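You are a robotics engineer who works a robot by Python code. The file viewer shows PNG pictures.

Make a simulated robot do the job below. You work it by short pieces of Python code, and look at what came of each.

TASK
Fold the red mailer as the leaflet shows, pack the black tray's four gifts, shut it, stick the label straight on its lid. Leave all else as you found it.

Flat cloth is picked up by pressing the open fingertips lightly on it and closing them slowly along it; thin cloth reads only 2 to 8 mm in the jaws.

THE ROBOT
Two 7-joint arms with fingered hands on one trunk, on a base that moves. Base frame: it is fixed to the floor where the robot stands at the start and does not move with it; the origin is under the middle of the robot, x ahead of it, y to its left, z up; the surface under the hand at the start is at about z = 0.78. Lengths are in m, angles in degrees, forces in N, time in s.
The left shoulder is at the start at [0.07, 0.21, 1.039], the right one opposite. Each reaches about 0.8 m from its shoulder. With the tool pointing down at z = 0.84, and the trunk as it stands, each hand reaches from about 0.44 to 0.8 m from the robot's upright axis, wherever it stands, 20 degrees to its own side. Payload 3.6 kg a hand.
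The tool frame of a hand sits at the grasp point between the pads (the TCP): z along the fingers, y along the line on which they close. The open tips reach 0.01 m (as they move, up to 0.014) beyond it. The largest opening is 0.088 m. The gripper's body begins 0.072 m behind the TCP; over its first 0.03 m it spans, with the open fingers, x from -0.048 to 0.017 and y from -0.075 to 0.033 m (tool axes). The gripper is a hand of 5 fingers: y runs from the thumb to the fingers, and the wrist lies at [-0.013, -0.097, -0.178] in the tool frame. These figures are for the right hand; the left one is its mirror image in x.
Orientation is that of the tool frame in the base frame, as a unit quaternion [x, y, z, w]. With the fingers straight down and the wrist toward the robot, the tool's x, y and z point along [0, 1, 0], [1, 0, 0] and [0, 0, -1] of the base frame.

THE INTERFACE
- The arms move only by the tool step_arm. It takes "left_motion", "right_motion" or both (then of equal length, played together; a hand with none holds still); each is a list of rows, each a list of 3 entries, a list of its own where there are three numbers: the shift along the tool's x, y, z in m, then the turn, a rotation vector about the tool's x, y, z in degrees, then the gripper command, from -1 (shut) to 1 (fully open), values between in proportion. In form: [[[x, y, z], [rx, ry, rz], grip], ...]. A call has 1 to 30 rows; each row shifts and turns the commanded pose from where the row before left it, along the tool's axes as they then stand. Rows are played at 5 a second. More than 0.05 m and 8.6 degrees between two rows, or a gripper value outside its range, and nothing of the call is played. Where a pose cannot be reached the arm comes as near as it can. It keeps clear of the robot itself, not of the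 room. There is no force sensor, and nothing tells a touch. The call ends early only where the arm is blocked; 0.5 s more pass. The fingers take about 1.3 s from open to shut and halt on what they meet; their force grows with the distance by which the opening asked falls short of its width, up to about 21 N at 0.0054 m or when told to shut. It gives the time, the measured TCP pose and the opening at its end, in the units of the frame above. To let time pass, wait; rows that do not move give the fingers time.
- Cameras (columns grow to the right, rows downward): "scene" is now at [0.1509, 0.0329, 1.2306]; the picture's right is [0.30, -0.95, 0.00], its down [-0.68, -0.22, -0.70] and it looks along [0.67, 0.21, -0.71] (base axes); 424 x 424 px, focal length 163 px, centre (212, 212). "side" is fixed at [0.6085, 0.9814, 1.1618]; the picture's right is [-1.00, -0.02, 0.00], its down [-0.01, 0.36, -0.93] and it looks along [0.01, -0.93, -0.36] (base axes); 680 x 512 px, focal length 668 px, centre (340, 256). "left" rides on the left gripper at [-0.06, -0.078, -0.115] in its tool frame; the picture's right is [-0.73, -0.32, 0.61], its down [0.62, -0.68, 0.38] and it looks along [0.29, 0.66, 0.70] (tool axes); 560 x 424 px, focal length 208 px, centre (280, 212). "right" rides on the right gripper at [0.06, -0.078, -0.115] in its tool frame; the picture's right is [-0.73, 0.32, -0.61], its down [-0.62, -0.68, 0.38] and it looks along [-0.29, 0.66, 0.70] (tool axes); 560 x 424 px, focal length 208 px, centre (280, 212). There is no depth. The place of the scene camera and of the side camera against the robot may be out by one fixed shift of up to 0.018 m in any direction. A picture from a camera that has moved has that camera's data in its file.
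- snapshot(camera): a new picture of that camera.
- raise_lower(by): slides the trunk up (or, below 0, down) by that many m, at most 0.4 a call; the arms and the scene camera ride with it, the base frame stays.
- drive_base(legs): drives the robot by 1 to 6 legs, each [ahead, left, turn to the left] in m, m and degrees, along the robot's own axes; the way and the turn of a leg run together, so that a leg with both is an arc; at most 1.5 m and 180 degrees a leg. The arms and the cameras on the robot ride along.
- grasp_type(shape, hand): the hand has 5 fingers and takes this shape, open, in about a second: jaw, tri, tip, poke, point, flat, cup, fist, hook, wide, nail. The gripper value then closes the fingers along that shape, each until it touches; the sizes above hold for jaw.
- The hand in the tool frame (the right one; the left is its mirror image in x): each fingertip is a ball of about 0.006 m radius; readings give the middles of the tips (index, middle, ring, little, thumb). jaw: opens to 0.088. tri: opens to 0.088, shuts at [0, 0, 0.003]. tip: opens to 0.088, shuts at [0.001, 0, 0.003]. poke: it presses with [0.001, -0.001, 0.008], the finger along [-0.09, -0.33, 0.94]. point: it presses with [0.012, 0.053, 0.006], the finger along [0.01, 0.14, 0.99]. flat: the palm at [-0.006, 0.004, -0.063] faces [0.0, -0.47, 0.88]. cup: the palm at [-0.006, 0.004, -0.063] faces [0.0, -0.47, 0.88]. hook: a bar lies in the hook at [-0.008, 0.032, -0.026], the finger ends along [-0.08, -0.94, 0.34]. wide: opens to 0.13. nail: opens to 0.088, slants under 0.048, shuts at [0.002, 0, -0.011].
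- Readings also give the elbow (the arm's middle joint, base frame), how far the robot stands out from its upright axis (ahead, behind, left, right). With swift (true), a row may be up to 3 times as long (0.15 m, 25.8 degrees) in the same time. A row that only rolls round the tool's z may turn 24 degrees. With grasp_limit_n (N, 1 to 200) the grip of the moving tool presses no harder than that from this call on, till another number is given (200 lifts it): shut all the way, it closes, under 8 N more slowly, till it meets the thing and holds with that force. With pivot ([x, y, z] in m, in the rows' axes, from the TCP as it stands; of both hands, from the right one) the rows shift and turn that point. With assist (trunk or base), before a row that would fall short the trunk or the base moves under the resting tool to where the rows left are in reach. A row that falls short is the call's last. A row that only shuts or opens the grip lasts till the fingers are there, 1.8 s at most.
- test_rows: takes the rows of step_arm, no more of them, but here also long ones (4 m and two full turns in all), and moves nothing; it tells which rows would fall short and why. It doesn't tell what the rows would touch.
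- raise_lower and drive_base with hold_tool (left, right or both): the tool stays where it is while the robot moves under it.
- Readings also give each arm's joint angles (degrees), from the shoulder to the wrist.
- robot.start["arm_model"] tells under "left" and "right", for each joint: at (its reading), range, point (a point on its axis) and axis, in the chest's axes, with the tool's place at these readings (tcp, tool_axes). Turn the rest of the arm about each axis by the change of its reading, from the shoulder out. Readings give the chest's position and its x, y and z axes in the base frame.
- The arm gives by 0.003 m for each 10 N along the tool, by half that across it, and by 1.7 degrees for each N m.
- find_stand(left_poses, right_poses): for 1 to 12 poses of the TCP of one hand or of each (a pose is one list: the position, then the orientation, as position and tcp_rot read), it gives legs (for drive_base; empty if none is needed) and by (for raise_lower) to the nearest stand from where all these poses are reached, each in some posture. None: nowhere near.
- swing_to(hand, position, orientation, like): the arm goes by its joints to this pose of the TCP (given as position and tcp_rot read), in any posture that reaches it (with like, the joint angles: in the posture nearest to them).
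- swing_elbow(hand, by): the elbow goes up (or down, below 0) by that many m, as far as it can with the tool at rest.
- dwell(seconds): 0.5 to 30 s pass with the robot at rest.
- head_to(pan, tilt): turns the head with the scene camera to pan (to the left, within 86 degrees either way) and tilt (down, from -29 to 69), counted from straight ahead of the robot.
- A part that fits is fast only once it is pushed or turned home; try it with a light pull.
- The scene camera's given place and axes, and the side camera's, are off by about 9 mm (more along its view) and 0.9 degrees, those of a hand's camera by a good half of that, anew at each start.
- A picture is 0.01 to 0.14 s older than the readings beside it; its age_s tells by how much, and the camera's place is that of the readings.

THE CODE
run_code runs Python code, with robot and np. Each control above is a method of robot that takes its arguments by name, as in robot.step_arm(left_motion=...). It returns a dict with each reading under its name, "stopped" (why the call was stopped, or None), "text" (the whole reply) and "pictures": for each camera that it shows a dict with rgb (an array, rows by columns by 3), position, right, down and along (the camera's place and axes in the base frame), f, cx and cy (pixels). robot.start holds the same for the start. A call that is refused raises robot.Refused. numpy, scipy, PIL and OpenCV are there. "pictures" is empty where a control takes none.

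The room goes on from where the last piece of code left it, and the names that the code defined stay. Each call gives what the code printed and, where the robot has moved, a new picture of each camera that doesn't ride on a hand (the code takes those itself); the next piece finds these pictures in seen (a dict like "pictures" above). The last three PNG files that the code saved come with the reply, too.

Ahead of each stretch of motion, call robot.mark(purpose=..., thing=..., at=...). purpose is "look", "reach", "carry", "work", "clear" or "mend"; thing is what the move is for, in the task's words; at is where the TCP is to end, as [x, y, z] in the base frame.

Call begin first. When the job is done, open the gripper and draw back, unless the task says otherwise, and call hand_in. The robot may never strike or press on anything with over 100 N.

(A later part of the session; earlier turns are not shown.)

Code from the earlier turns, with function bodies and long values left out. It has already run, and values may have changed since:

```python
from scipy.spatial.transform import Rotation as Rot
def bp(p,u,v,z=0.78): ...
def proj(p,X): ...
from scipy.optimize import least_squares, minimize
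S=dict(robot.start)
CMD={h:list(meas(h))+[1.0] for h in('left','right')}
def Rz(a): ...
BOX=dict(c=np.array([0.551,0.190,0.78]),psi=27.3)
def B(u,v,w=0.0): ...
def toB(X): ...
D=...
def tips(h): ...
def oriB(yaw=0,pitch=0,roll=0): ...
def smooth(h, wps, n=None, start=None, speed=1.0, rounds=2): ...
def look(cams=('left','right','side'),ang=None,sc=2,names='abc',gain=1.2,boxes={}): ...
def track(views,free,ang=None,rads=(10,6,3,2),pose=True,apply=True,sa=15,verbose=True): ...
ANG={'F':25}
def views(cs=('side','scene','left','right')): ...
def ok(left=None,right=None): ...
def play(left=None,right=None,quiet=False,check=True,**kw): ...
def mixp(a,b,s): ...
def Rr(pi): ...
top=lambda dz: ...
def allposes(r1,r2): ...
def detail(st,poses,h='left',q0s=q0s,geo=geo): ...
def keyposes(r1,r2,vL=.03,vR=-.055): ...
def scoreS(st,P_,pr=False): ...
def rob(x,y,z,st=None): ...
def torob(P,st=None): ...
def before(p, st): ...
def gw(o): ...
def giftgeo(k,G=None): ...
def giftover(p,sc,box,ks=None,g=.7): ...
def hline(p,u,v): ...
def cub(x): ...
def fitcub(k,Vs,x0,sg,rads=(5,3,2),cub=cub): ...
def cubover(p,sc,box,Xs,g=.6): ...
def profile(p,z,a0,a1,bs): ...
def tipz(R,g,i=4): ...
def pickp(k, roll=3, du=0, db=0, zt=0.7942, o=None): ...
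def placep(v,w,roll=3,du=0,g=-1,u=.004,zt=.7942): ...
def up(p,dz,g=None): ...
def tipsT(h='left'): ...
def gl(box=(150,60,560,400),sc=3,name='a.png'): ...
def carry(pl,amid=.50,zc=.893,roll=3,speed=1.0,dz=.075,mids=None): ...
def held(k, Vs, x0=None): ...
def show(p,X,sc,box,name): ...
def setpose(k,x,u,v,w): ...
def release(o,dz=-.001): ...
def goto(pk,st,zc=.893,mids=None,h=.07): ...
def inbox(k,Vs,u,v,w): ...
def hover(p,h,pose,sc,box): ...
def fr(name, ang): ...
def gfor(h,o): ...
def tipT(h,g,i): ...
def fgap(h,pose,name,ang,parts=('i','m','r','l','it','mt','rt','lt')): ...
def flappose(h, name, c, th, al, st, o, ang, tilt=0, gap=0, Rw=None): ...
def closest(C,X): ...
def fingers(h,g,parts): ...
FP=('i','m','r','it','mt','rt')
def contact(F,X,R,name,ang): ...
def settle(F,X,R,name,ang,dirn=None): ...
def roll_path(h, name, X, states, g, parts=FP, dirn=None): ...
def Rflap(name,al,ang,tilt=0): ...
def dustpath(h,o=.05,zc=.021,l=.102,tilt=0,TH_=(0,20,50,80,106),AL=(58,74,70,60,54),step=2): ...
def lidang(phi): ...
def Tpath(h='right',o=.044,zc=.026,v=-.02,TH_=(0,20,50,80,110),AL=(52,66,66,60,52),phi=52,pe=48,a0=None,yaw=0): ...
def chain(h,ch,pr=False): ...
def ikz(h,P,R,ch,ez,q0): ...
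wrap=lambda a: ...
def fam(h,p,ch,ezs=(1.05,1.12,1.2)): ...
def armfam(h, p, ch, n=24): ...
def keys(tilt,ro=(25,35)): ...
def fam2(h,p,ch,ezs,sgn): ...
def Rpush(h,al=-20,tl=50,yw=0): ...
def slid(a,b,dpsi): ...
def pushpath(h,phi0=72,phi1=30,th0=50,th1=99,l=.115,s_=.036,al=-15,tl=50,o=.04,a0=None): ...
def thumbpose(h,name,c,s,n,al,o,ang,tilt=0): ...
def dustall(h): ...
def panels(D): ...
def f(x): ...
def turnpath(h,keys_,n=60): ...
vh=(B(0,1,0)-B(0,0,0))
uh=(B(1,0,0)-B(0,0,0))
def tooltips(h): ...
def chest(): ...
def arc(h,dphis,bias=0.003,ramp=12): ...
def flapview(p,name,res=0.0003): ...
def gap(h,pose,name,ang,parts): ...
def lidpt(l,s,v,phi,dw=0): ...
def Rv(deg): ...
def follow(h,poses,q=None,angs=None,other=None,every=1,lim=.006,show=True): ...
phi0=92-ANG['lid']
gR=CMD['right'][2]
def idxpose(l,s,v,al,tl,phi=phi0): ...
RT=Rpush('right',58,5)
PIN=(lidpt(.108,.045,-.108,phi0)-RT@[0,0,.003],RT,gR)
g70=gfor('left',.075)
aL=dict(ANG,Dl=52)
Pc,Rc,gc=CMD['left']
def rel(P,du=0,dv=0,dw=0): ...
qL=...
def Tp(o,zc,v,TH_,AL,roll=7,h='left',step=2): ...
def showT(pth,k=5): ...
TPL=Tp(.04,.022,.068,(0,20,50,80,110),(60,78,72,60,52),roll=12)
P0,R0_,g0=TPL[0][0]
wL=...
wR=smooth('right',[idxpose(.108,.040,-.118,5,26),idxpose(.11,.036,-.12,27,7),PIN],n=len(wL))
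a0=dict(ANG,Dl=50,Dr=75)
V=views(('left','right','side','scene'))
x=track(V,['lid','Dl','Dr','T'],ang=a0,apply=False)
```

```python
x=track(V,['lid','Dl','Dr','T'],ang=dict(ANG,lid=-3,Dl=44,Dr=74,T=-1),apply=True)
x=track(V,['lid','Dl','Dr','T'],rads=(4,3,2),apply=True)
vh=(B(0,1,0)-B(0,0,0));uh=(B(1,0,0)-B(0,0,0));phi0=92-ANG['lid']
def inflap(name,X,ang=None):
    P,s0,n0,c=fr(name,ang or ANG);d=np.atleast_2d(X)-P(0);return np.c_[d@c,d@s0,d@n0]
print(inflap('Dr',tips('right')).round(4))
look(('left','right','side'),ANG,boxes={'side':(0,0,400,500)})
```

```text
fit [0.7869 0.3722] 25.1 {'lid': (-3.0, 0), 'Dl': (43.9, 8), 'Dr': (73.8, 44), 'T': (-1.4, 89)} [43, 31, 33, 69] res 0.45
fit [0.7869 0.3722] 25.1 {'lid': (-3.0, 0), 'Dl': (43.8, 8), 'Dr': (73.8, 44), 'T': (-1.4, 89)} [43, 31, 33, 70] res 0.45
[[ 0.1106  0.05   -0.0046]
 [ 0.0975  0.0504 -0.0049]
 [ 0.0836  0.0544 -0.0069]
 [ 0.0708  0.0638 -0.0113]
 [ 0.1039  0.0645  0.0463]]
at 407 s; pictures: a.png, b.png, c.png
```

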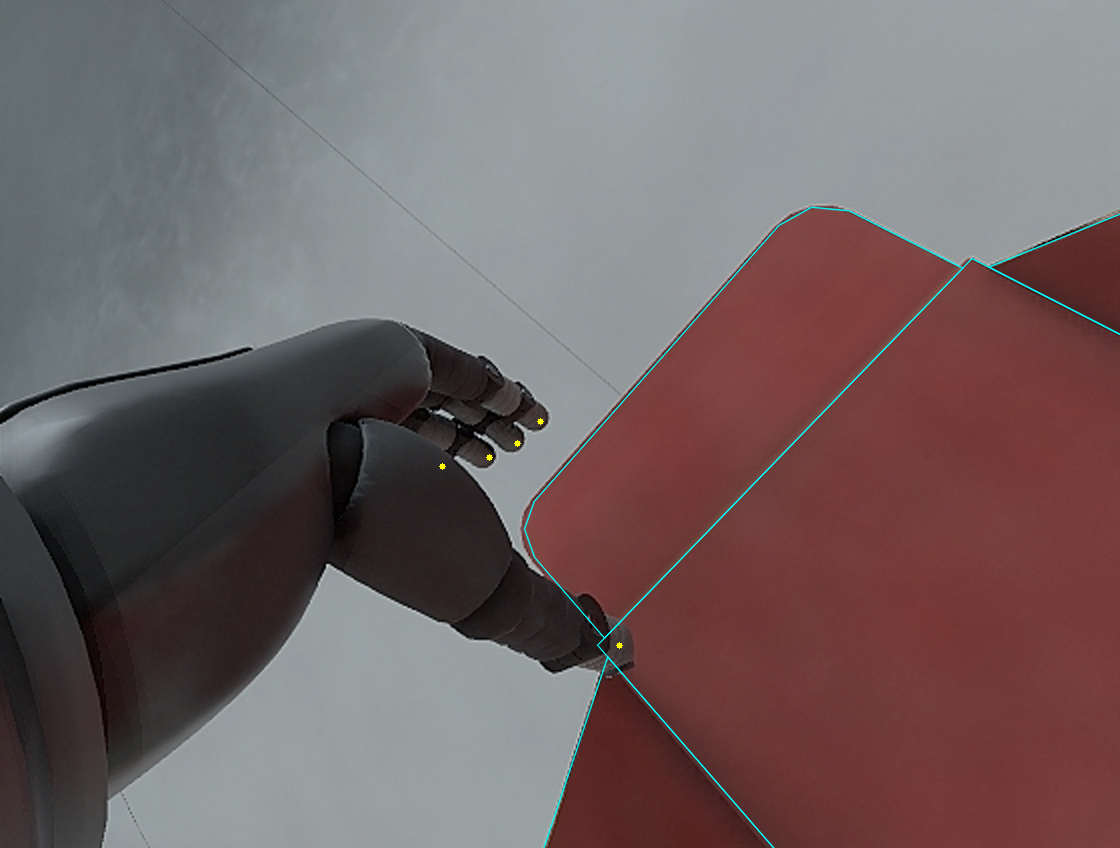

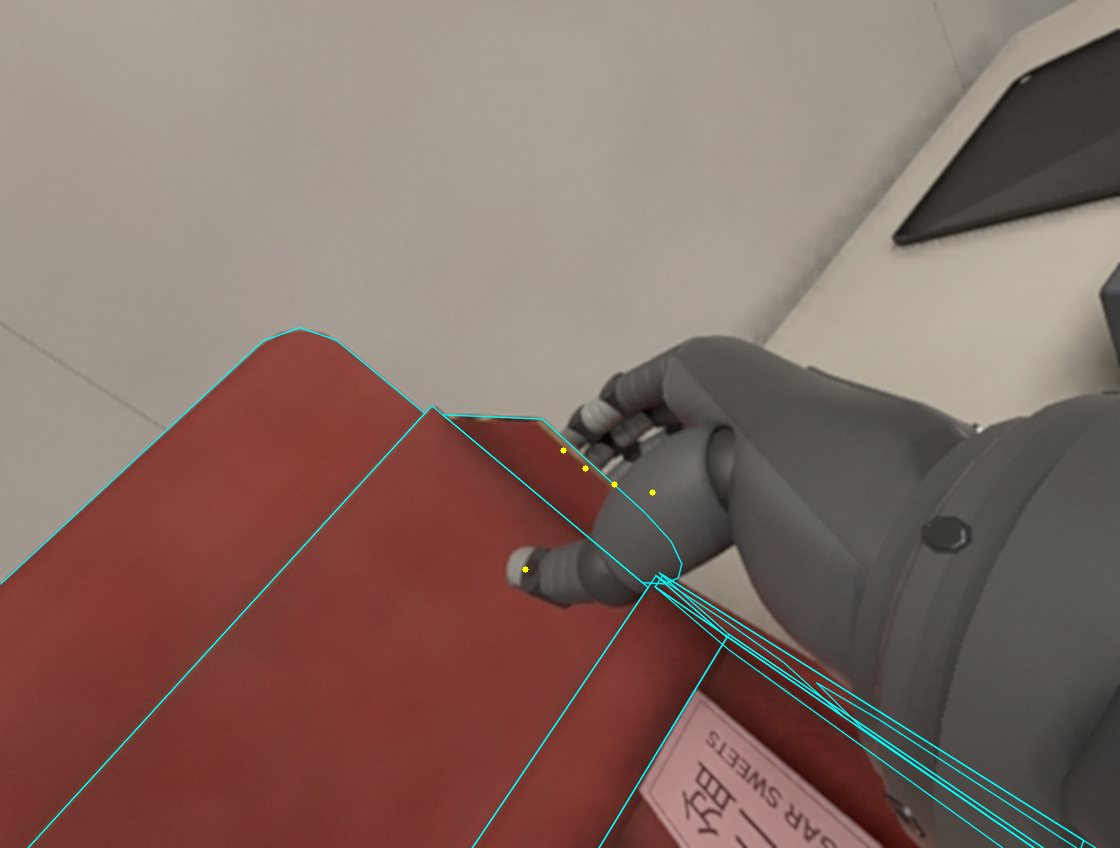

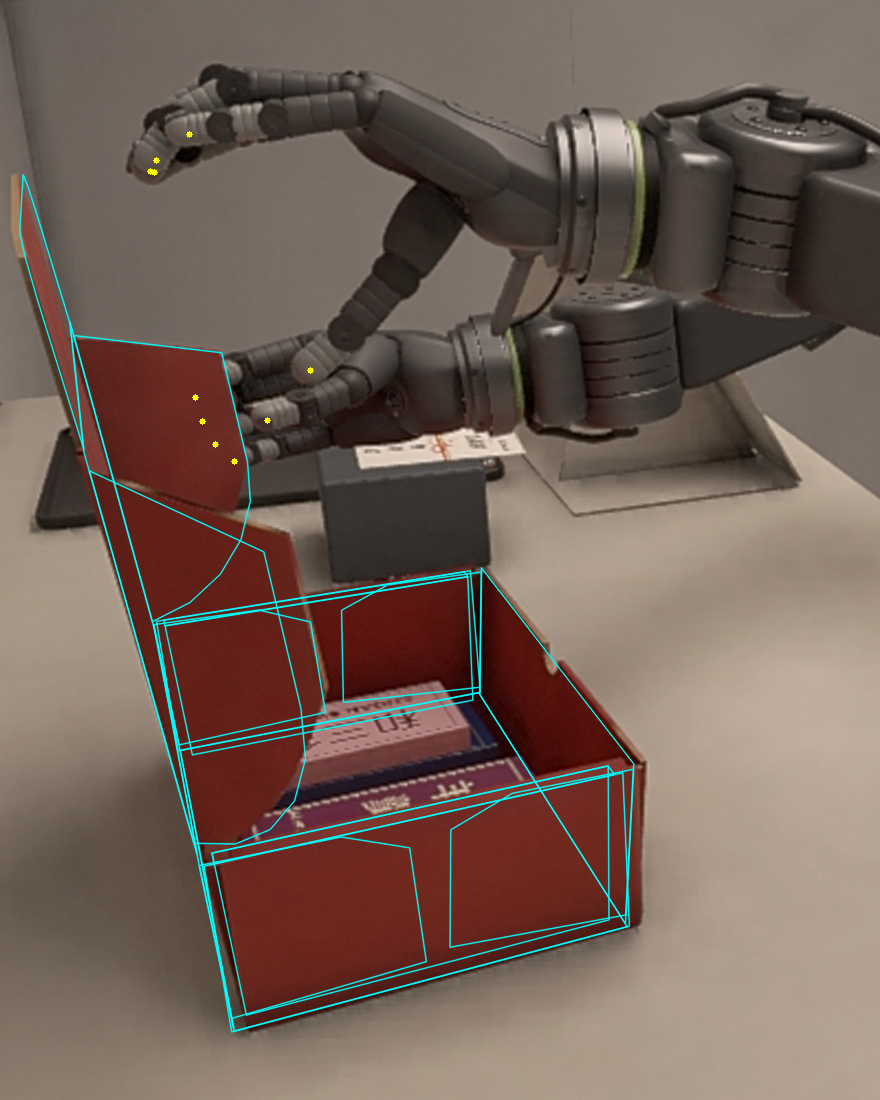

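```python
RT=Rpush('right',58,5);PIN=(lidpt(.108,.046,-.1085,phi0)-RT@[0,0,.003],RT,-1.)
print(toB(CMD['right'][0]).round(4),toB(PIN[0]).round(4))
c0=tuple(CMD['right']);rows=[mixp(c0,(PIN[0],PIN[1],-.8),s) for s in(.3,.6,.85,1)]+[PIN,PIN]
robot.mark(purpose='reach',thing='right dust flap',at=PIN[0].tolist())
play(None,rows)
V=views(('left','right','side','scene'))
x=track(V,['lid','Dl','Dr','T'],ang=dict(ANG,Dl=54,Dr=98),apply=True)
vh=(B(0,1,0)-B(0,0,0));uh=(B(1,0,0)-B(0,0,0));phi0=92-ANG['lid']
print(inflap('Dr',tips('right')).round(4))
look(('left','right','side'),ANG,boxes={'side':(0,0,400,500)})
```

```text
[ 0.0291 -0.1135  0.184 ] [ 0.0453 -0.1101  0.1869]
right pos [0.8763 0.2905 0.9695] err mm [ 1.7 -1.2 -0.9] deg [ 0.1  0.1 -0.3] open 0.0061 q [ 30.  16. -45.  75. 126.  37.  -5.]
fit [0.7683 0.3879] 30.5 {'lid': (-3.9, 0), 'Dl': (48.3, 18), 'Dr': (64.9, 45), 'T': (-1.3, 84)} [40, 36, 33, 70] res 0.51
[[ 0.113   0.0541 -0.0086]
 [ 0.098   0.0547 -0.0096]
 [ 0.0831  0.0574 -0.0098]
 [ 0.0711  0.0666 -0.0107]
 [ 0.1085  0.0584  0.0001]]
at 410 s; pictures: scene, side, a.png, b.png, c.png
```

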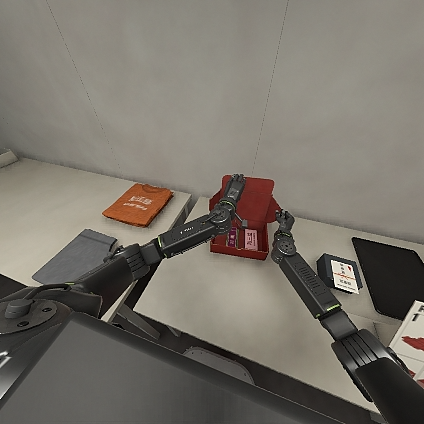

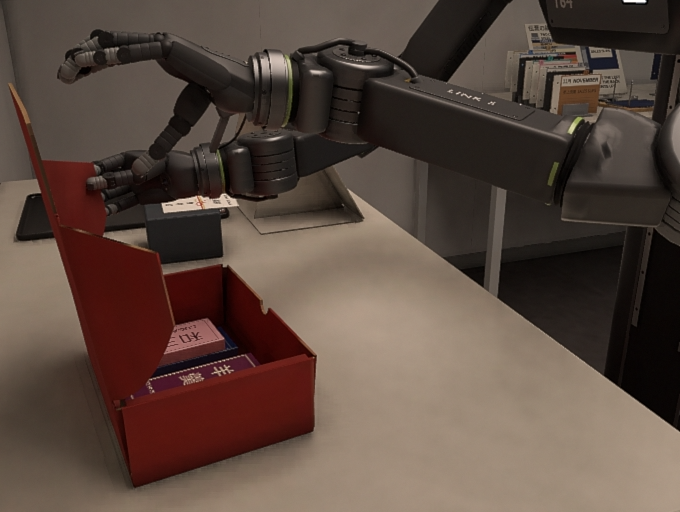

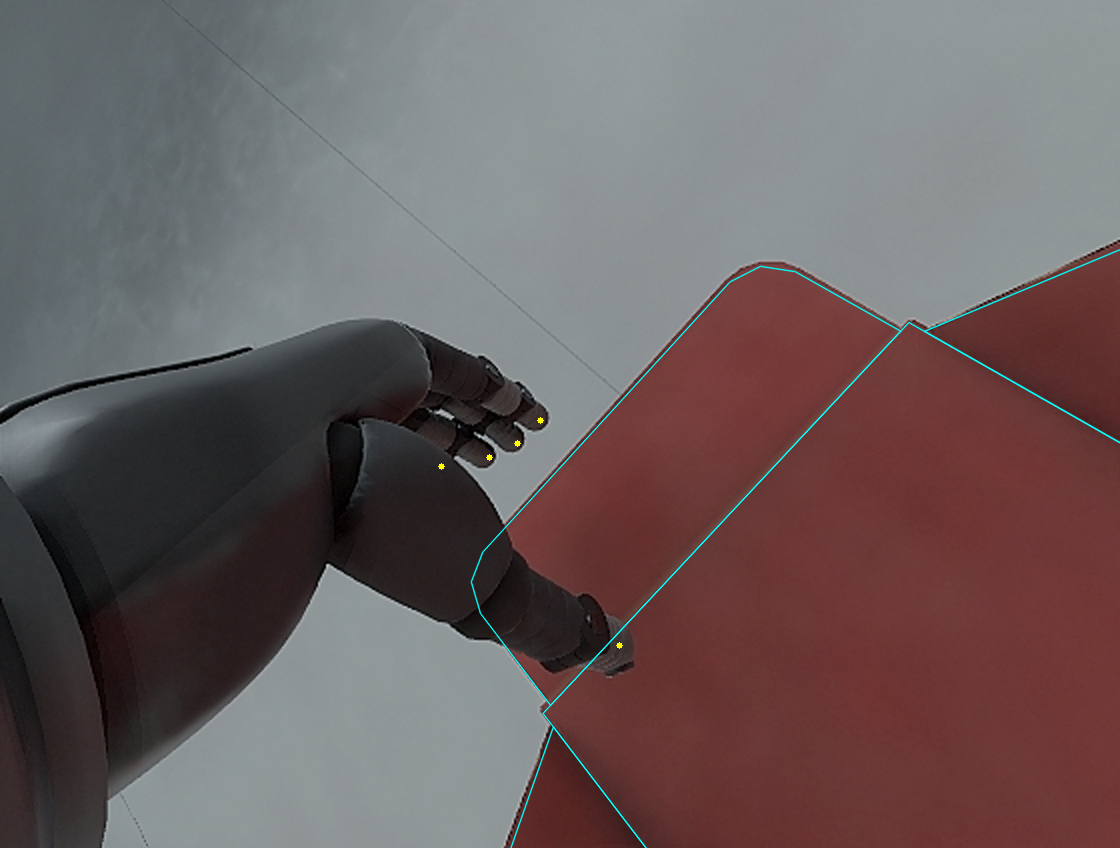

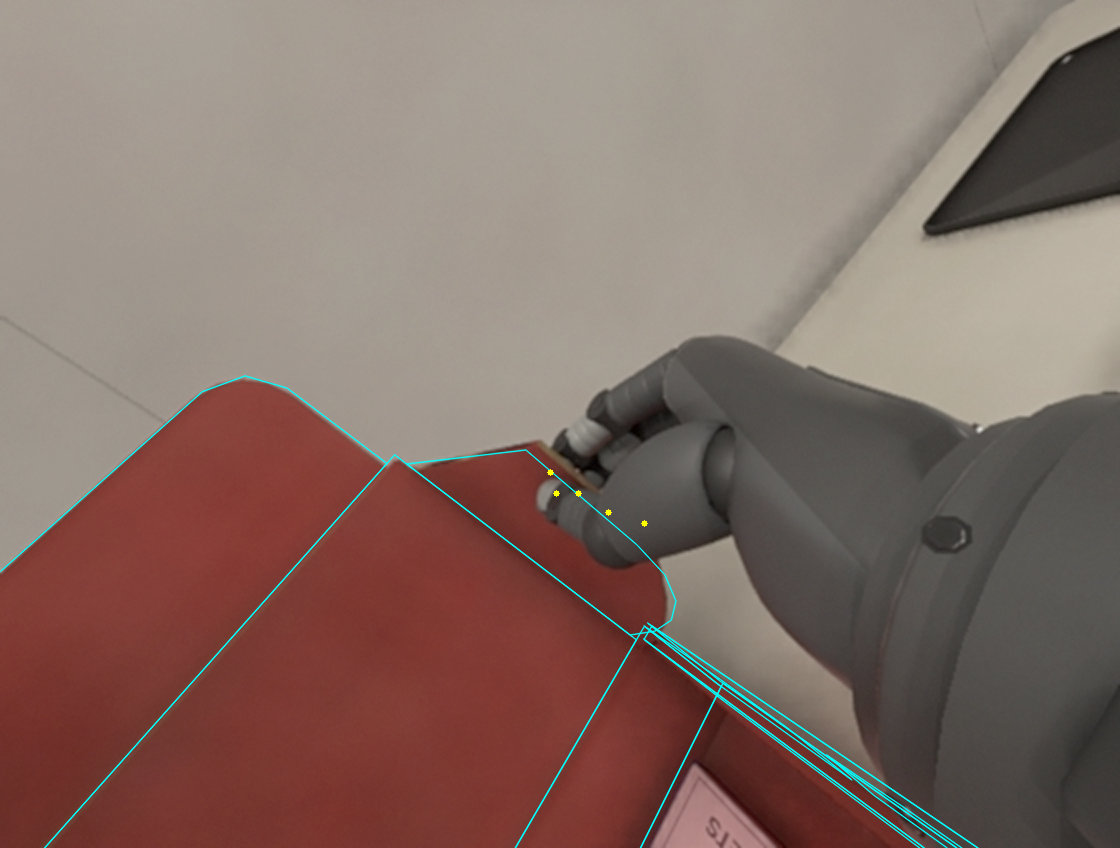

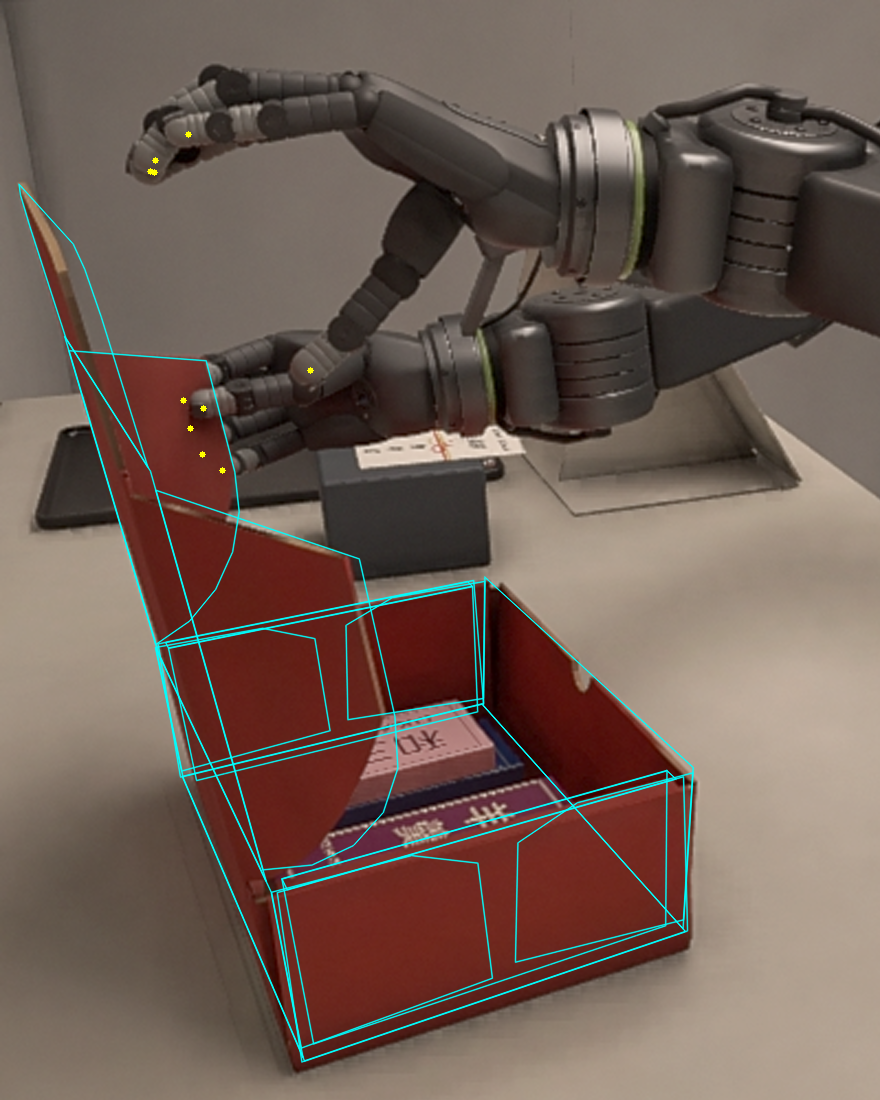

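```python
x=track(V,['lid','Dl','Dr','T'],rads=(14,10,6,3,2),apply=False)
x=track(V[2:],['lid','Dl','Dr','T'],rads=(14,10,6,3,2),apply=False)
x=track(V[:2],['lid','Dl','Dr','T'],rads=(14,10,6,3,2),apply=False)
look(('scene','side'),ANG,boxes={'side':(0,60,380,500),'scene':(180,150,310,280)})
```

```text
fit [0.7583 0.3829] 30.2 {'lid': (-7.3, 0), 'Dl': (44.2, 19), 'Dr': (65.1, 37), 'T': (3.6, 72)} [41, 36, 17, 68] res 0.61
fit [0.7563 0.3849] 29.0 {'lid': (-10.1, 0), 'Dl': (52.4, 16), 'Dr': (60.7, 25), 'T': (9.0, 38)} [30, 78] res 0.38
fit [0.7725 0.3905] 30.3 {'lid': (-1.9, 0), 'Dl': (18.5, 5), 'Dr': (63.2, 13), 'T': (-0.3, 37)} [40, 29] res 0.24
at 410 s; pictures: a.png, b.png
```

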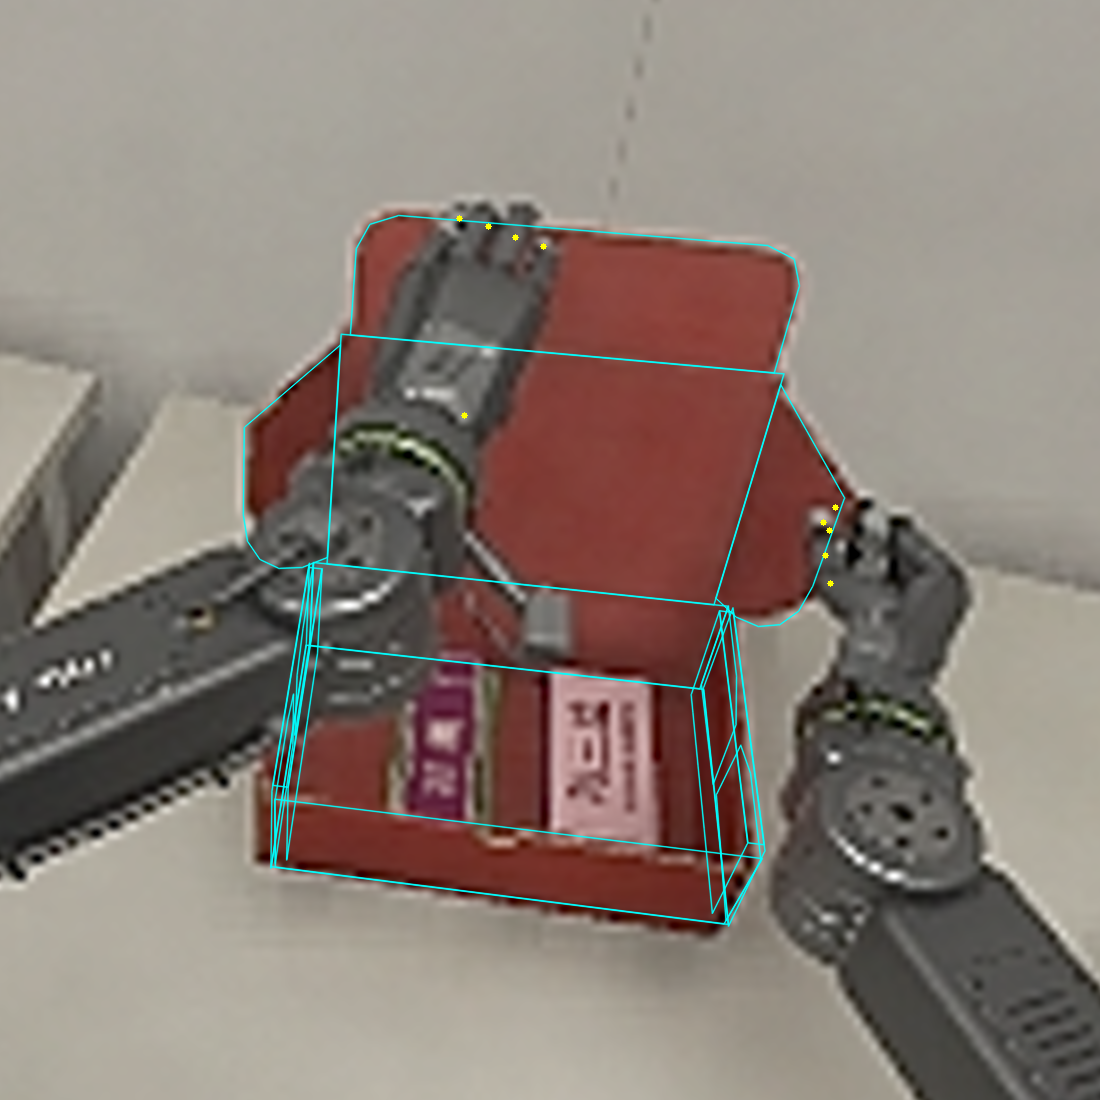

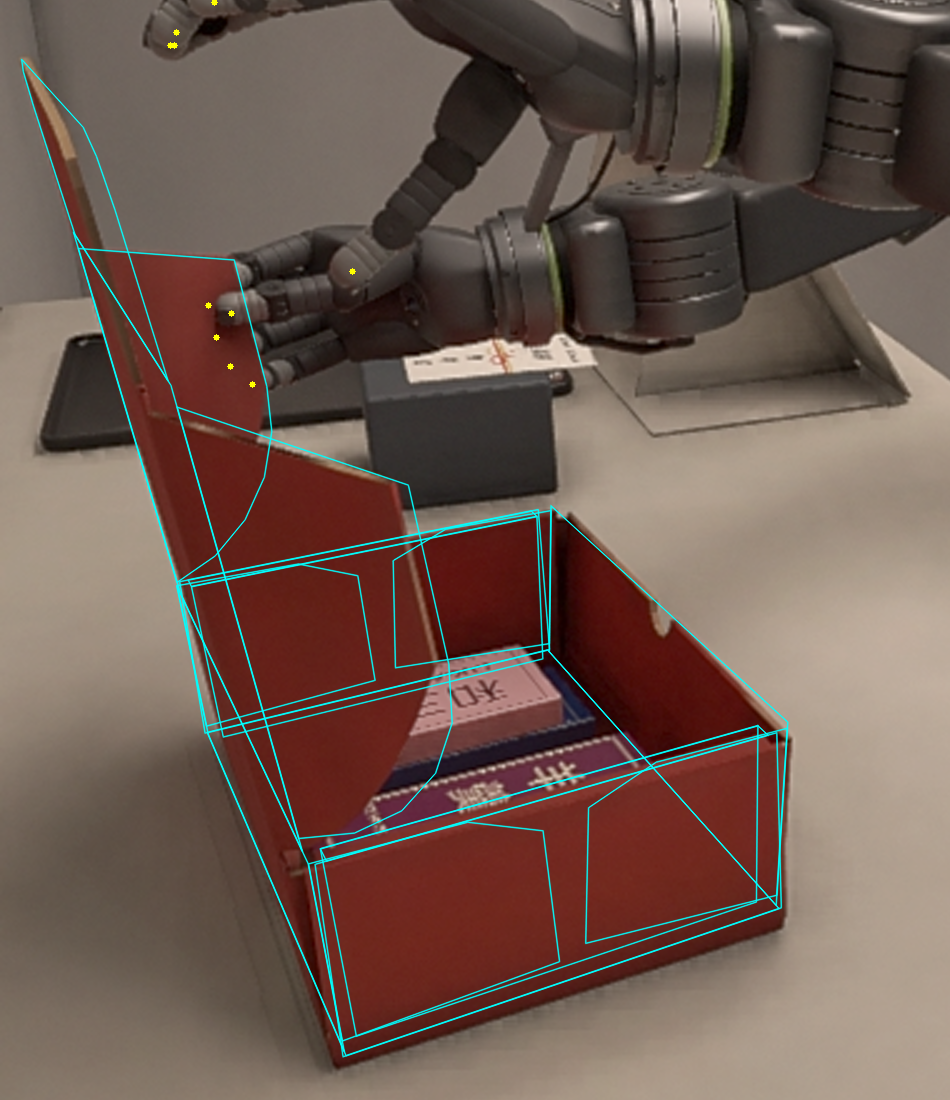

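```python
ps,pc=V[2],V[3]
c1=bp(ps,(133.2,486.8),.7805) if False else None
obs=[(ps,(.0846,.1275,-.003),(133.2,486.8)),(ps,(-.083,.1275,-.003),(313.2,430.8)),(pc,(-.0846,.1265,-.003),(210.1,251.9)),(pc,(-.0846,-.1265,-.003),(265.1,260.5)),(ps,(-.086,-.123,.077),(227.5,266))]
def f(x): return np.concatenate([proj(p,np.r_[x[:2],BOX['c'][2]]+Rz(x[2])@np.array(X))-uv for p,X,uv in obs])
s=least_squares(f,[.765,.39,29]);print(s.x,s.fun.round(1))
BOX['c'][:2]=s.x[:2];BOX['psi']=s.x[2]
for l0 in(-4,-7):
    x=track(V,['lid','Dl','Dr','T'],ang=dict(ANG,lid=l0,T=0,Dl=50,Dr=62),rads=(5,3,2),apply=False)
x=track(V,['lid','Dl','Dr','T'],ang=dict(ANG,lid=-6,T=0,Dl=50,Dr=62),rads=(8,5,3,2),pose=False)
look(('left','right','side'),ANG,boxes={'side':(0,60,380,500)})
```

```text
[ 0.76448492  0.38831246 27.95733465] [-0.9  0.9  1.1  0.   0.5  0.7 -0.1  1.2 -0.4 -2.7]
fit [0.769  0.3885] 30.3 {'lid': (-3.4, 0), 'Dl': (48.1, 19), 'Dr': (63.9, 44), 'T': (1.8, 63)} [41, 29, 17, 68] res 0.38
fit [0.7697 0.3891] 29.4 {'lid': (-4.2, 0), 'Dl': (50.8, 16), 'Dr': (64.9, 44), 'T': (0.3, 80)} [34, 30, 37, 70] res 0.4
fit [0.7645 0.3883] 28.0 {'lid': (-5.0, 0), 'Dl': (50.3, 16), 'Dr': (63.7, 34), 'T': (5.7, 45)} [28, 15, 16, 71] res 0.8
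at 410 s; pictures: a.png, b.png, c.png
```

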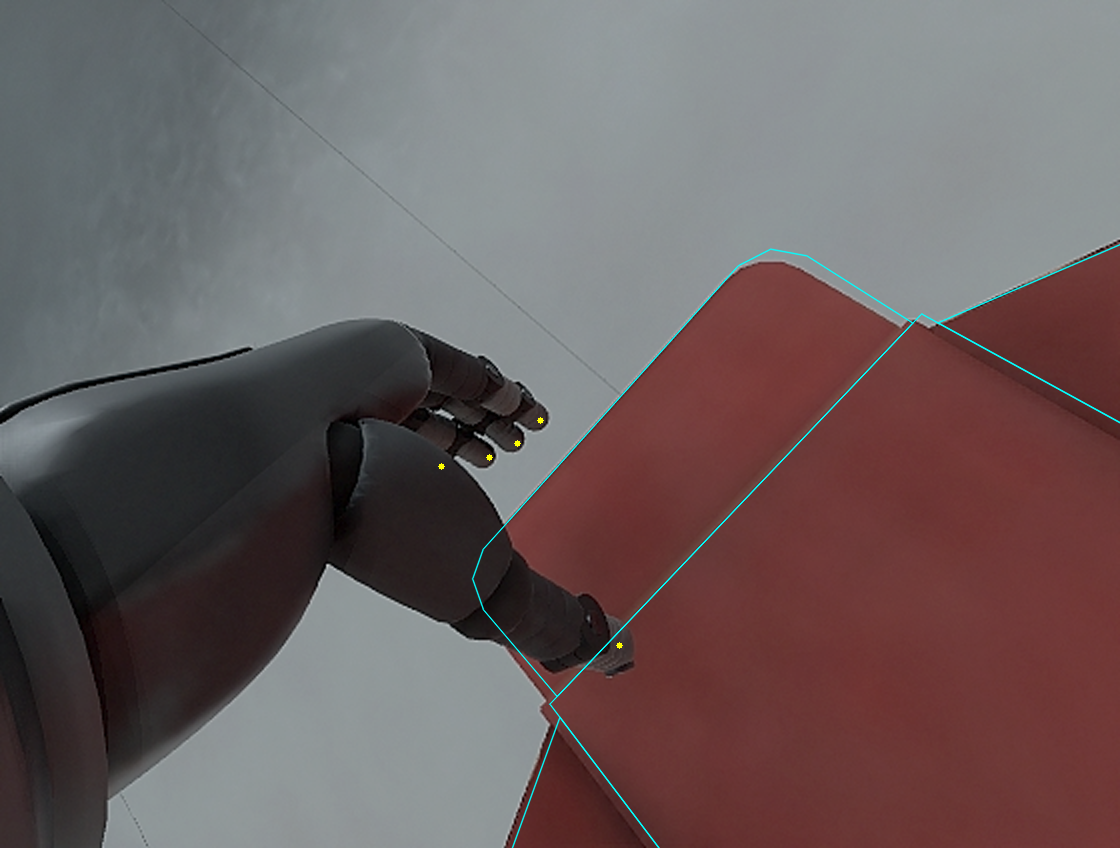

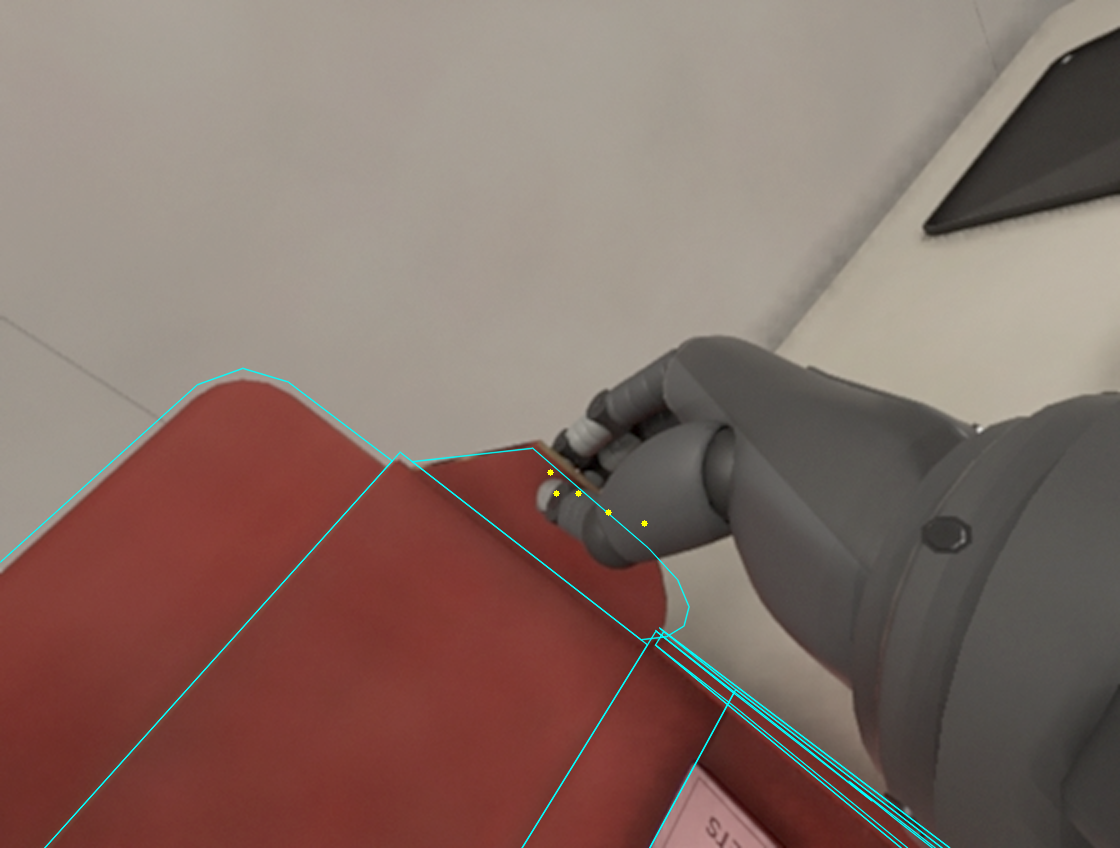

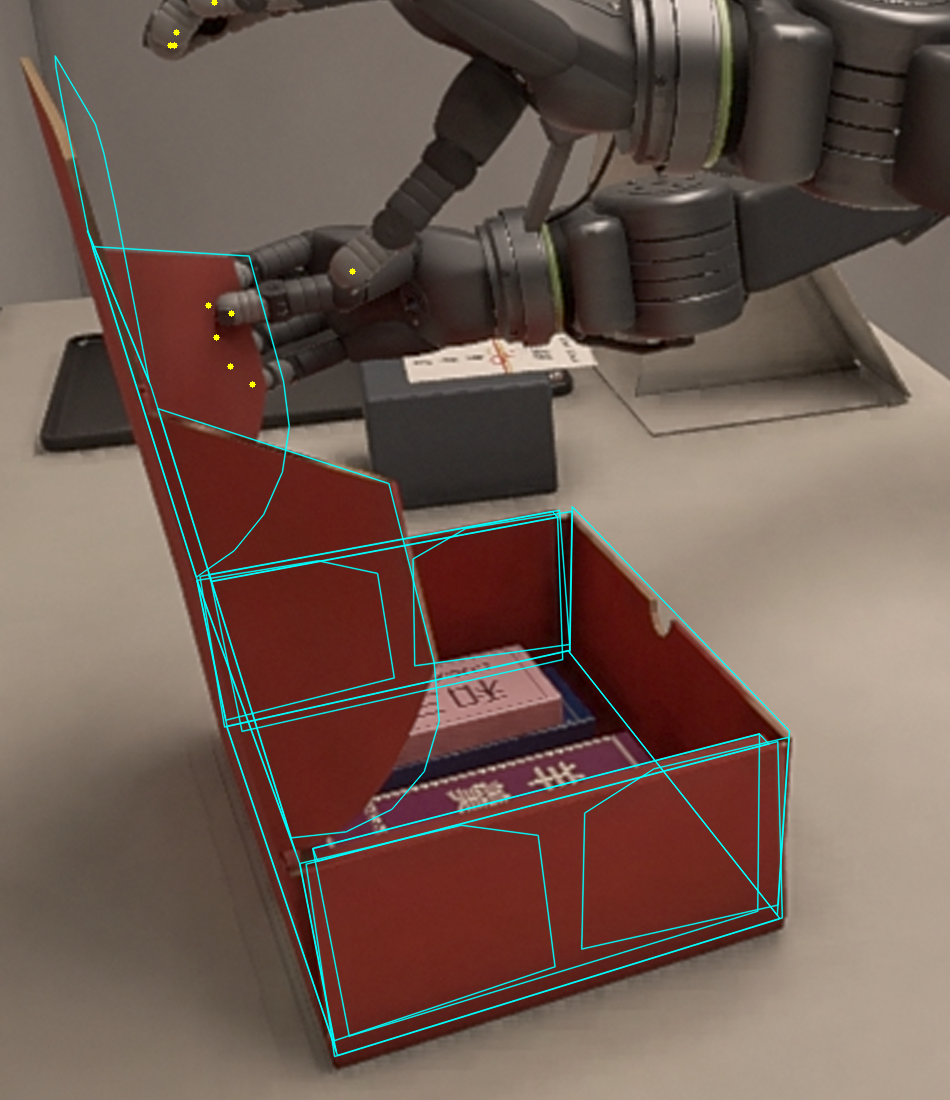

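```python
print(S['t'],[np.round(S[h+'_position'],4) for h in('left','right')],S['right_opening'])
BOX['c'][:2]=(0.7685,0.3891);BOX['psi']=29.2;ANG.update(lid=-4.8,Dl=50.8,Dr=64,T=0.3)
V=views(('left','right','side','scene'))
x=track(V,['lid','Dl','Dr','T'],rads=(4,3,2),apply=True)
vh=(B(0,1,0)-B(0,0,0));uh=(B(1,0,0)-B(0,0,0));phi0=92-ANG['lid']
print(inflap('Dr',tips('right')).round(4));print(inflap('T',tips('left')).round(4))
look(('left','right','side'),ANG,boxes={'side':(0,60,380,500)})
```

```text
410.0 [array([0.7923, 0.4449, 1.0676]), array([0.8763, 0.2905, 0.9695])] 0.0061
fit [0.7697 0.3891] 29.4 {'lid': (-4.2, 0), 'Dl': (50.7, 16), 'Dr': (65.0, 45), 'T': (0.4, 81)} [34, 30, 38, 71] res 0.41
[[ 0.1128  0.0535 -0.0082]
 [ 0.0979  0.054  -0.0093]
 [ 0.0829  0.0567 -0.0096]
 [ 0.071   0.0658 -0.0107]
 [ 0.1083  0.058   0.0004]]
[[0.0214 0.0793 0.0396]
 [0.0351 0.0813 0.0368]
 [0.0479 0.0861 0.038 ]
 [0.0622 0.0944 0.0489]
 [0.0486 0.0029 0.0734]]
at 410 s; pictures: a.png, b.png, c.png
```

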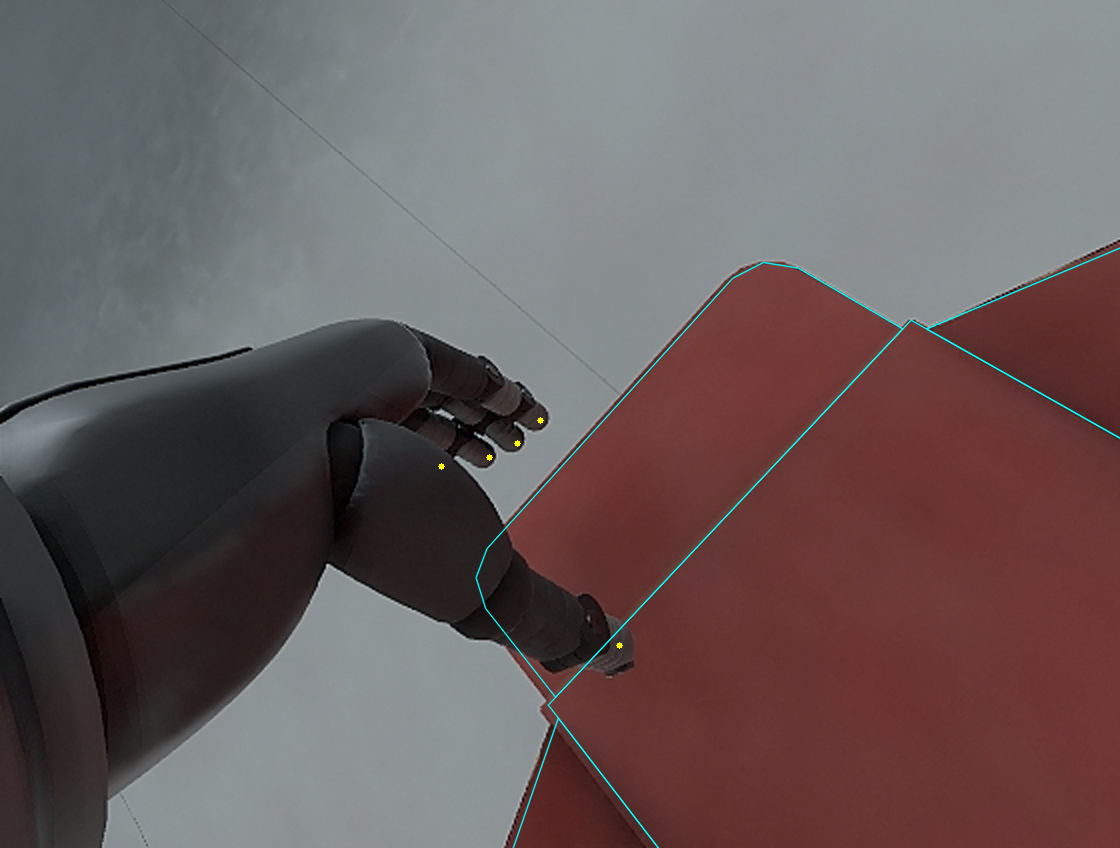

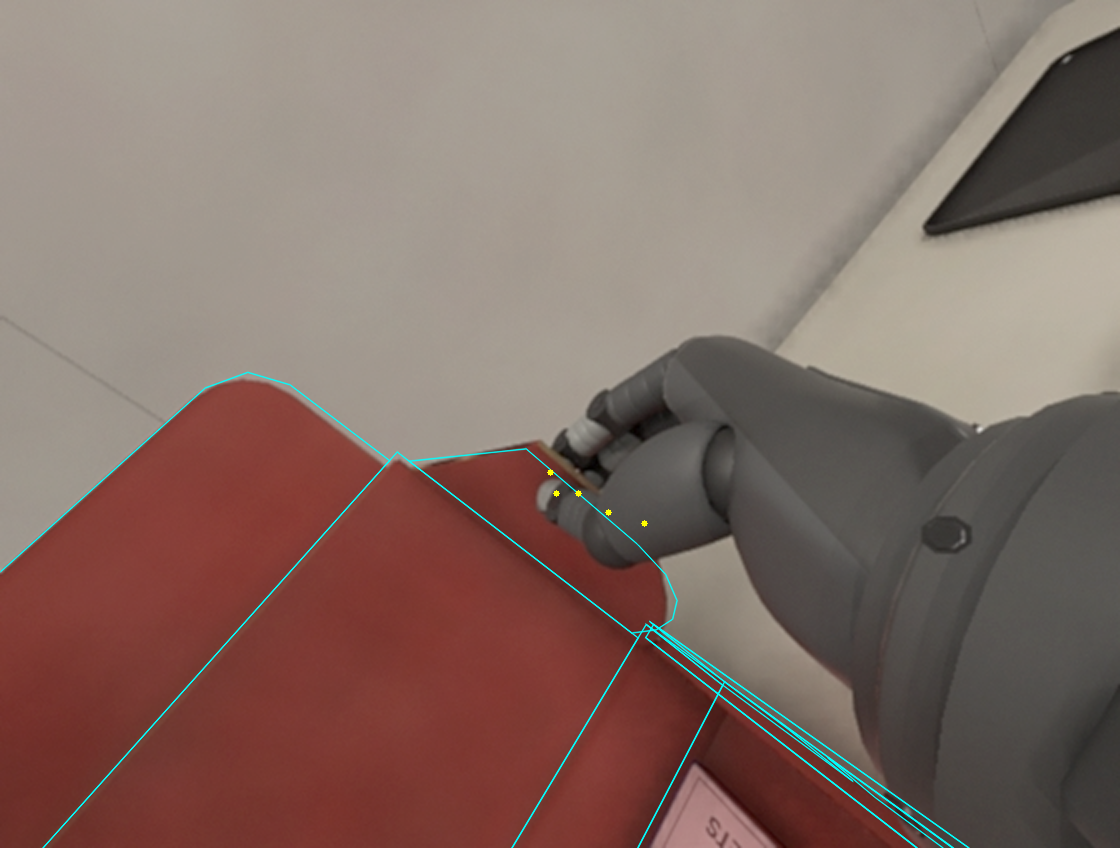

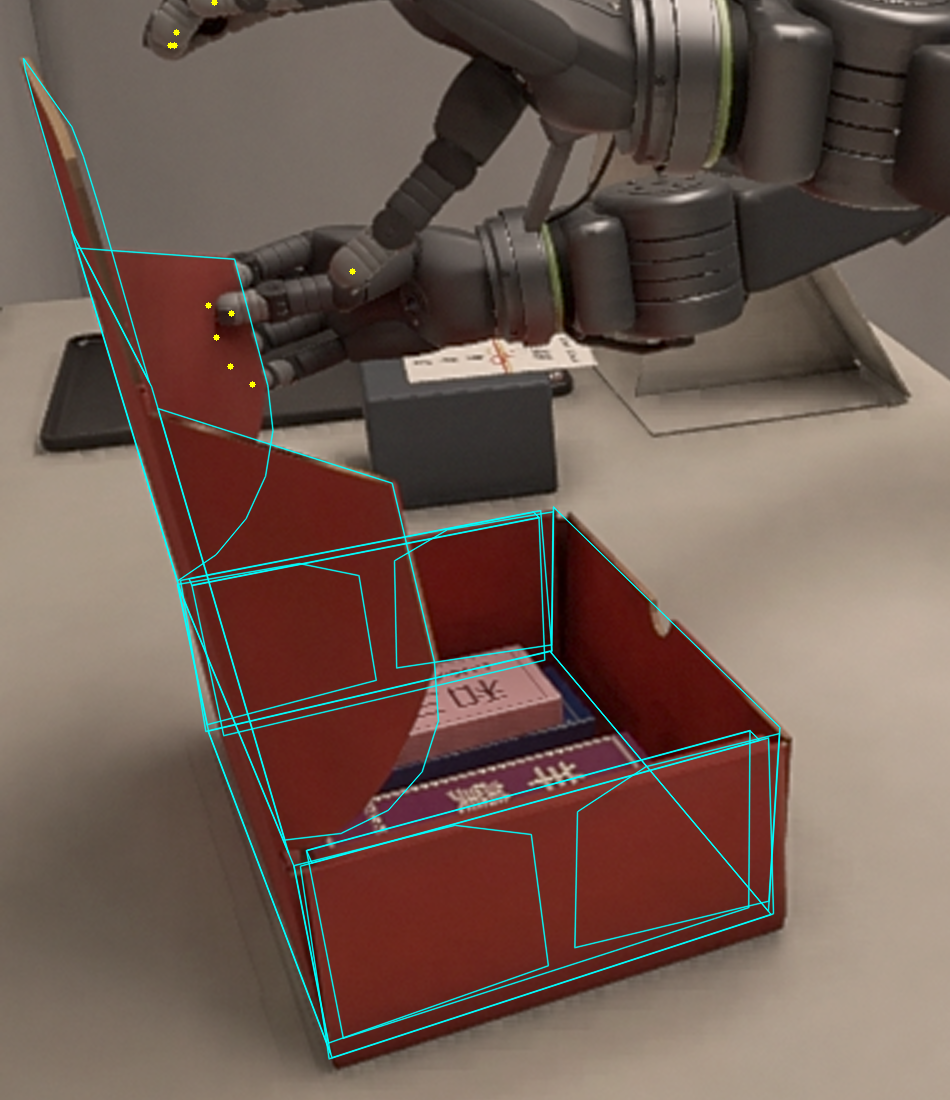

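```python
TPL=Tp(.04,.022,.056,(0,20,50,80,114),(60,78,72,60,50),roll=12)
P0,R0_,g0=TPL[0][0];print(toB(CMD['left'][0]).round(3),toB(P0).round(3))
app=smooth('left',[(rel(P0,-.02,0,.008),R0_,g70),(rel(P0,-.003,0,.003),R0_,gfor('left',.06))],n=4)+[(P0,R0_,g0)]*2
fo=[p[0] for p in TPL[2:18:2]]+[TPL[17][0]]
qL=follow('left',app,angs=ANG,other=tuple(CMD['right']),lim=.004)
follow('left',[p[0] for p in TPL[::8]],qL,[p[1] for p in TPL[::8]],other=tuple(CMD['right']),lim=.004)
print(ok(app+[p[0] for p in TPL[2::3]]))
```

```text
[0.047 0.039 0.285] [0.11  0.052 0.274]
0 [0.063 0.044 0.284] [ 41  23 -52  92 -39 -47  68]  {} []
1 [0.079 0.049 0.283] [ 43  21 -52  89 -36 -47  66]  {} []
2 [0.095 0.052 0.281] [ 45  20 -51  85 -35 -47  66]  {} ['T~it 4']
3 [0.107 0.052 0.277] [ 46  19 -51  81 -36 -45  67]  {} []
4 [0.11  0.052 0.274] [ 46  18 -51  79 -36 -44  68]  {} ['T~tht -0']
5 [0.11  0.052 0.274] [ 46  18 -51  79 -36 -44  68]  {} ['T~tht -0']
0 [0.11  0.052 0.274] [ 46  18 -51  79 -36 -44  68]  {} ['T~tht -0']
1 [0.1   0.052 0.275] [ 45  19 -59  75 -68 -47  97]  {} ['T~tht -1']
2 [0.08  0.052 0.27 ] [ 42  21 -59  80 -67 -49  94]  {} ['T~lt 1']
3 [0.062 0.052 0.259] [ 40  23 -59  85 -61 -51  88]  {} ['T~it 1']
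4 [0.05  0.052 0.25 ] [ 40  24 -59  90 -51 -52  80]  {} ['T~it 1']
5 [0.043 0.052 0.24 ] [ 40  25 -59  93 -40 -54  74]  {} ['T~it 1']
6 [0.039 0.052 0.228] [ 41  25 -59  94 -33 -56  70]  {} ['T~it 1']
7 [0.039 0.052 0.218] [ 41  25 -58  93 -27 -56  67]  {} ['T~it 1']
OK
at 410 s; pictures: scene, side
```

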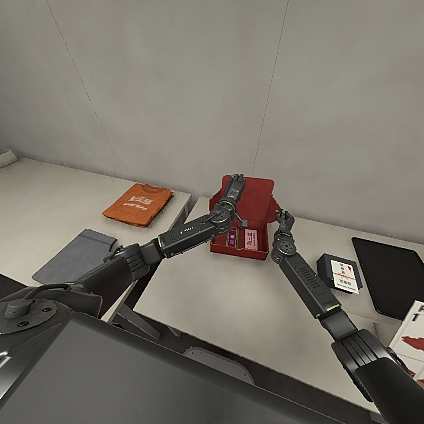

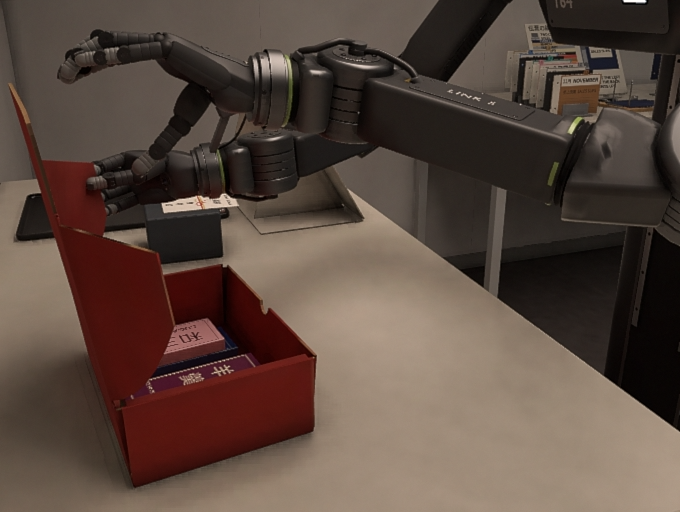

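```python
app=smooth('left',[(rel(P0,-.022,0,.013),R0_,g70),(rel(P0,-.003,0,.005),R0_,gfor('left',.062))],n=4)+[(P0,R0_,g0)]*2
robot.mark(purpose='reach',thing='tuck flap',at=P0.tolist())
play(app)
print(inflap('T',tips('left')).round(4))
look(('left','side'),ANG,boxes={'side':(0,0,260,260)})
```

```text
left pos [0.8414 0.4886 1.058 ] err mm [1.3 0.1 0.4] deg [-0.  -0.2 -0.1] open 0.0388 q [ 46.  18. -51.  80. -36. -44.  68.]
[[ 0.0414  0.0589 -0.02  ]
 [ 0.0551  0.0622 -0.0222]
 [ 0.0686  0.0659 -0.0213]
 [ 0.0802  0.0761 -0.0139]
 [ 0.0561  0.0187  0.0045]]
at 412 s; pictures: scene, side, a.png, b.png
```

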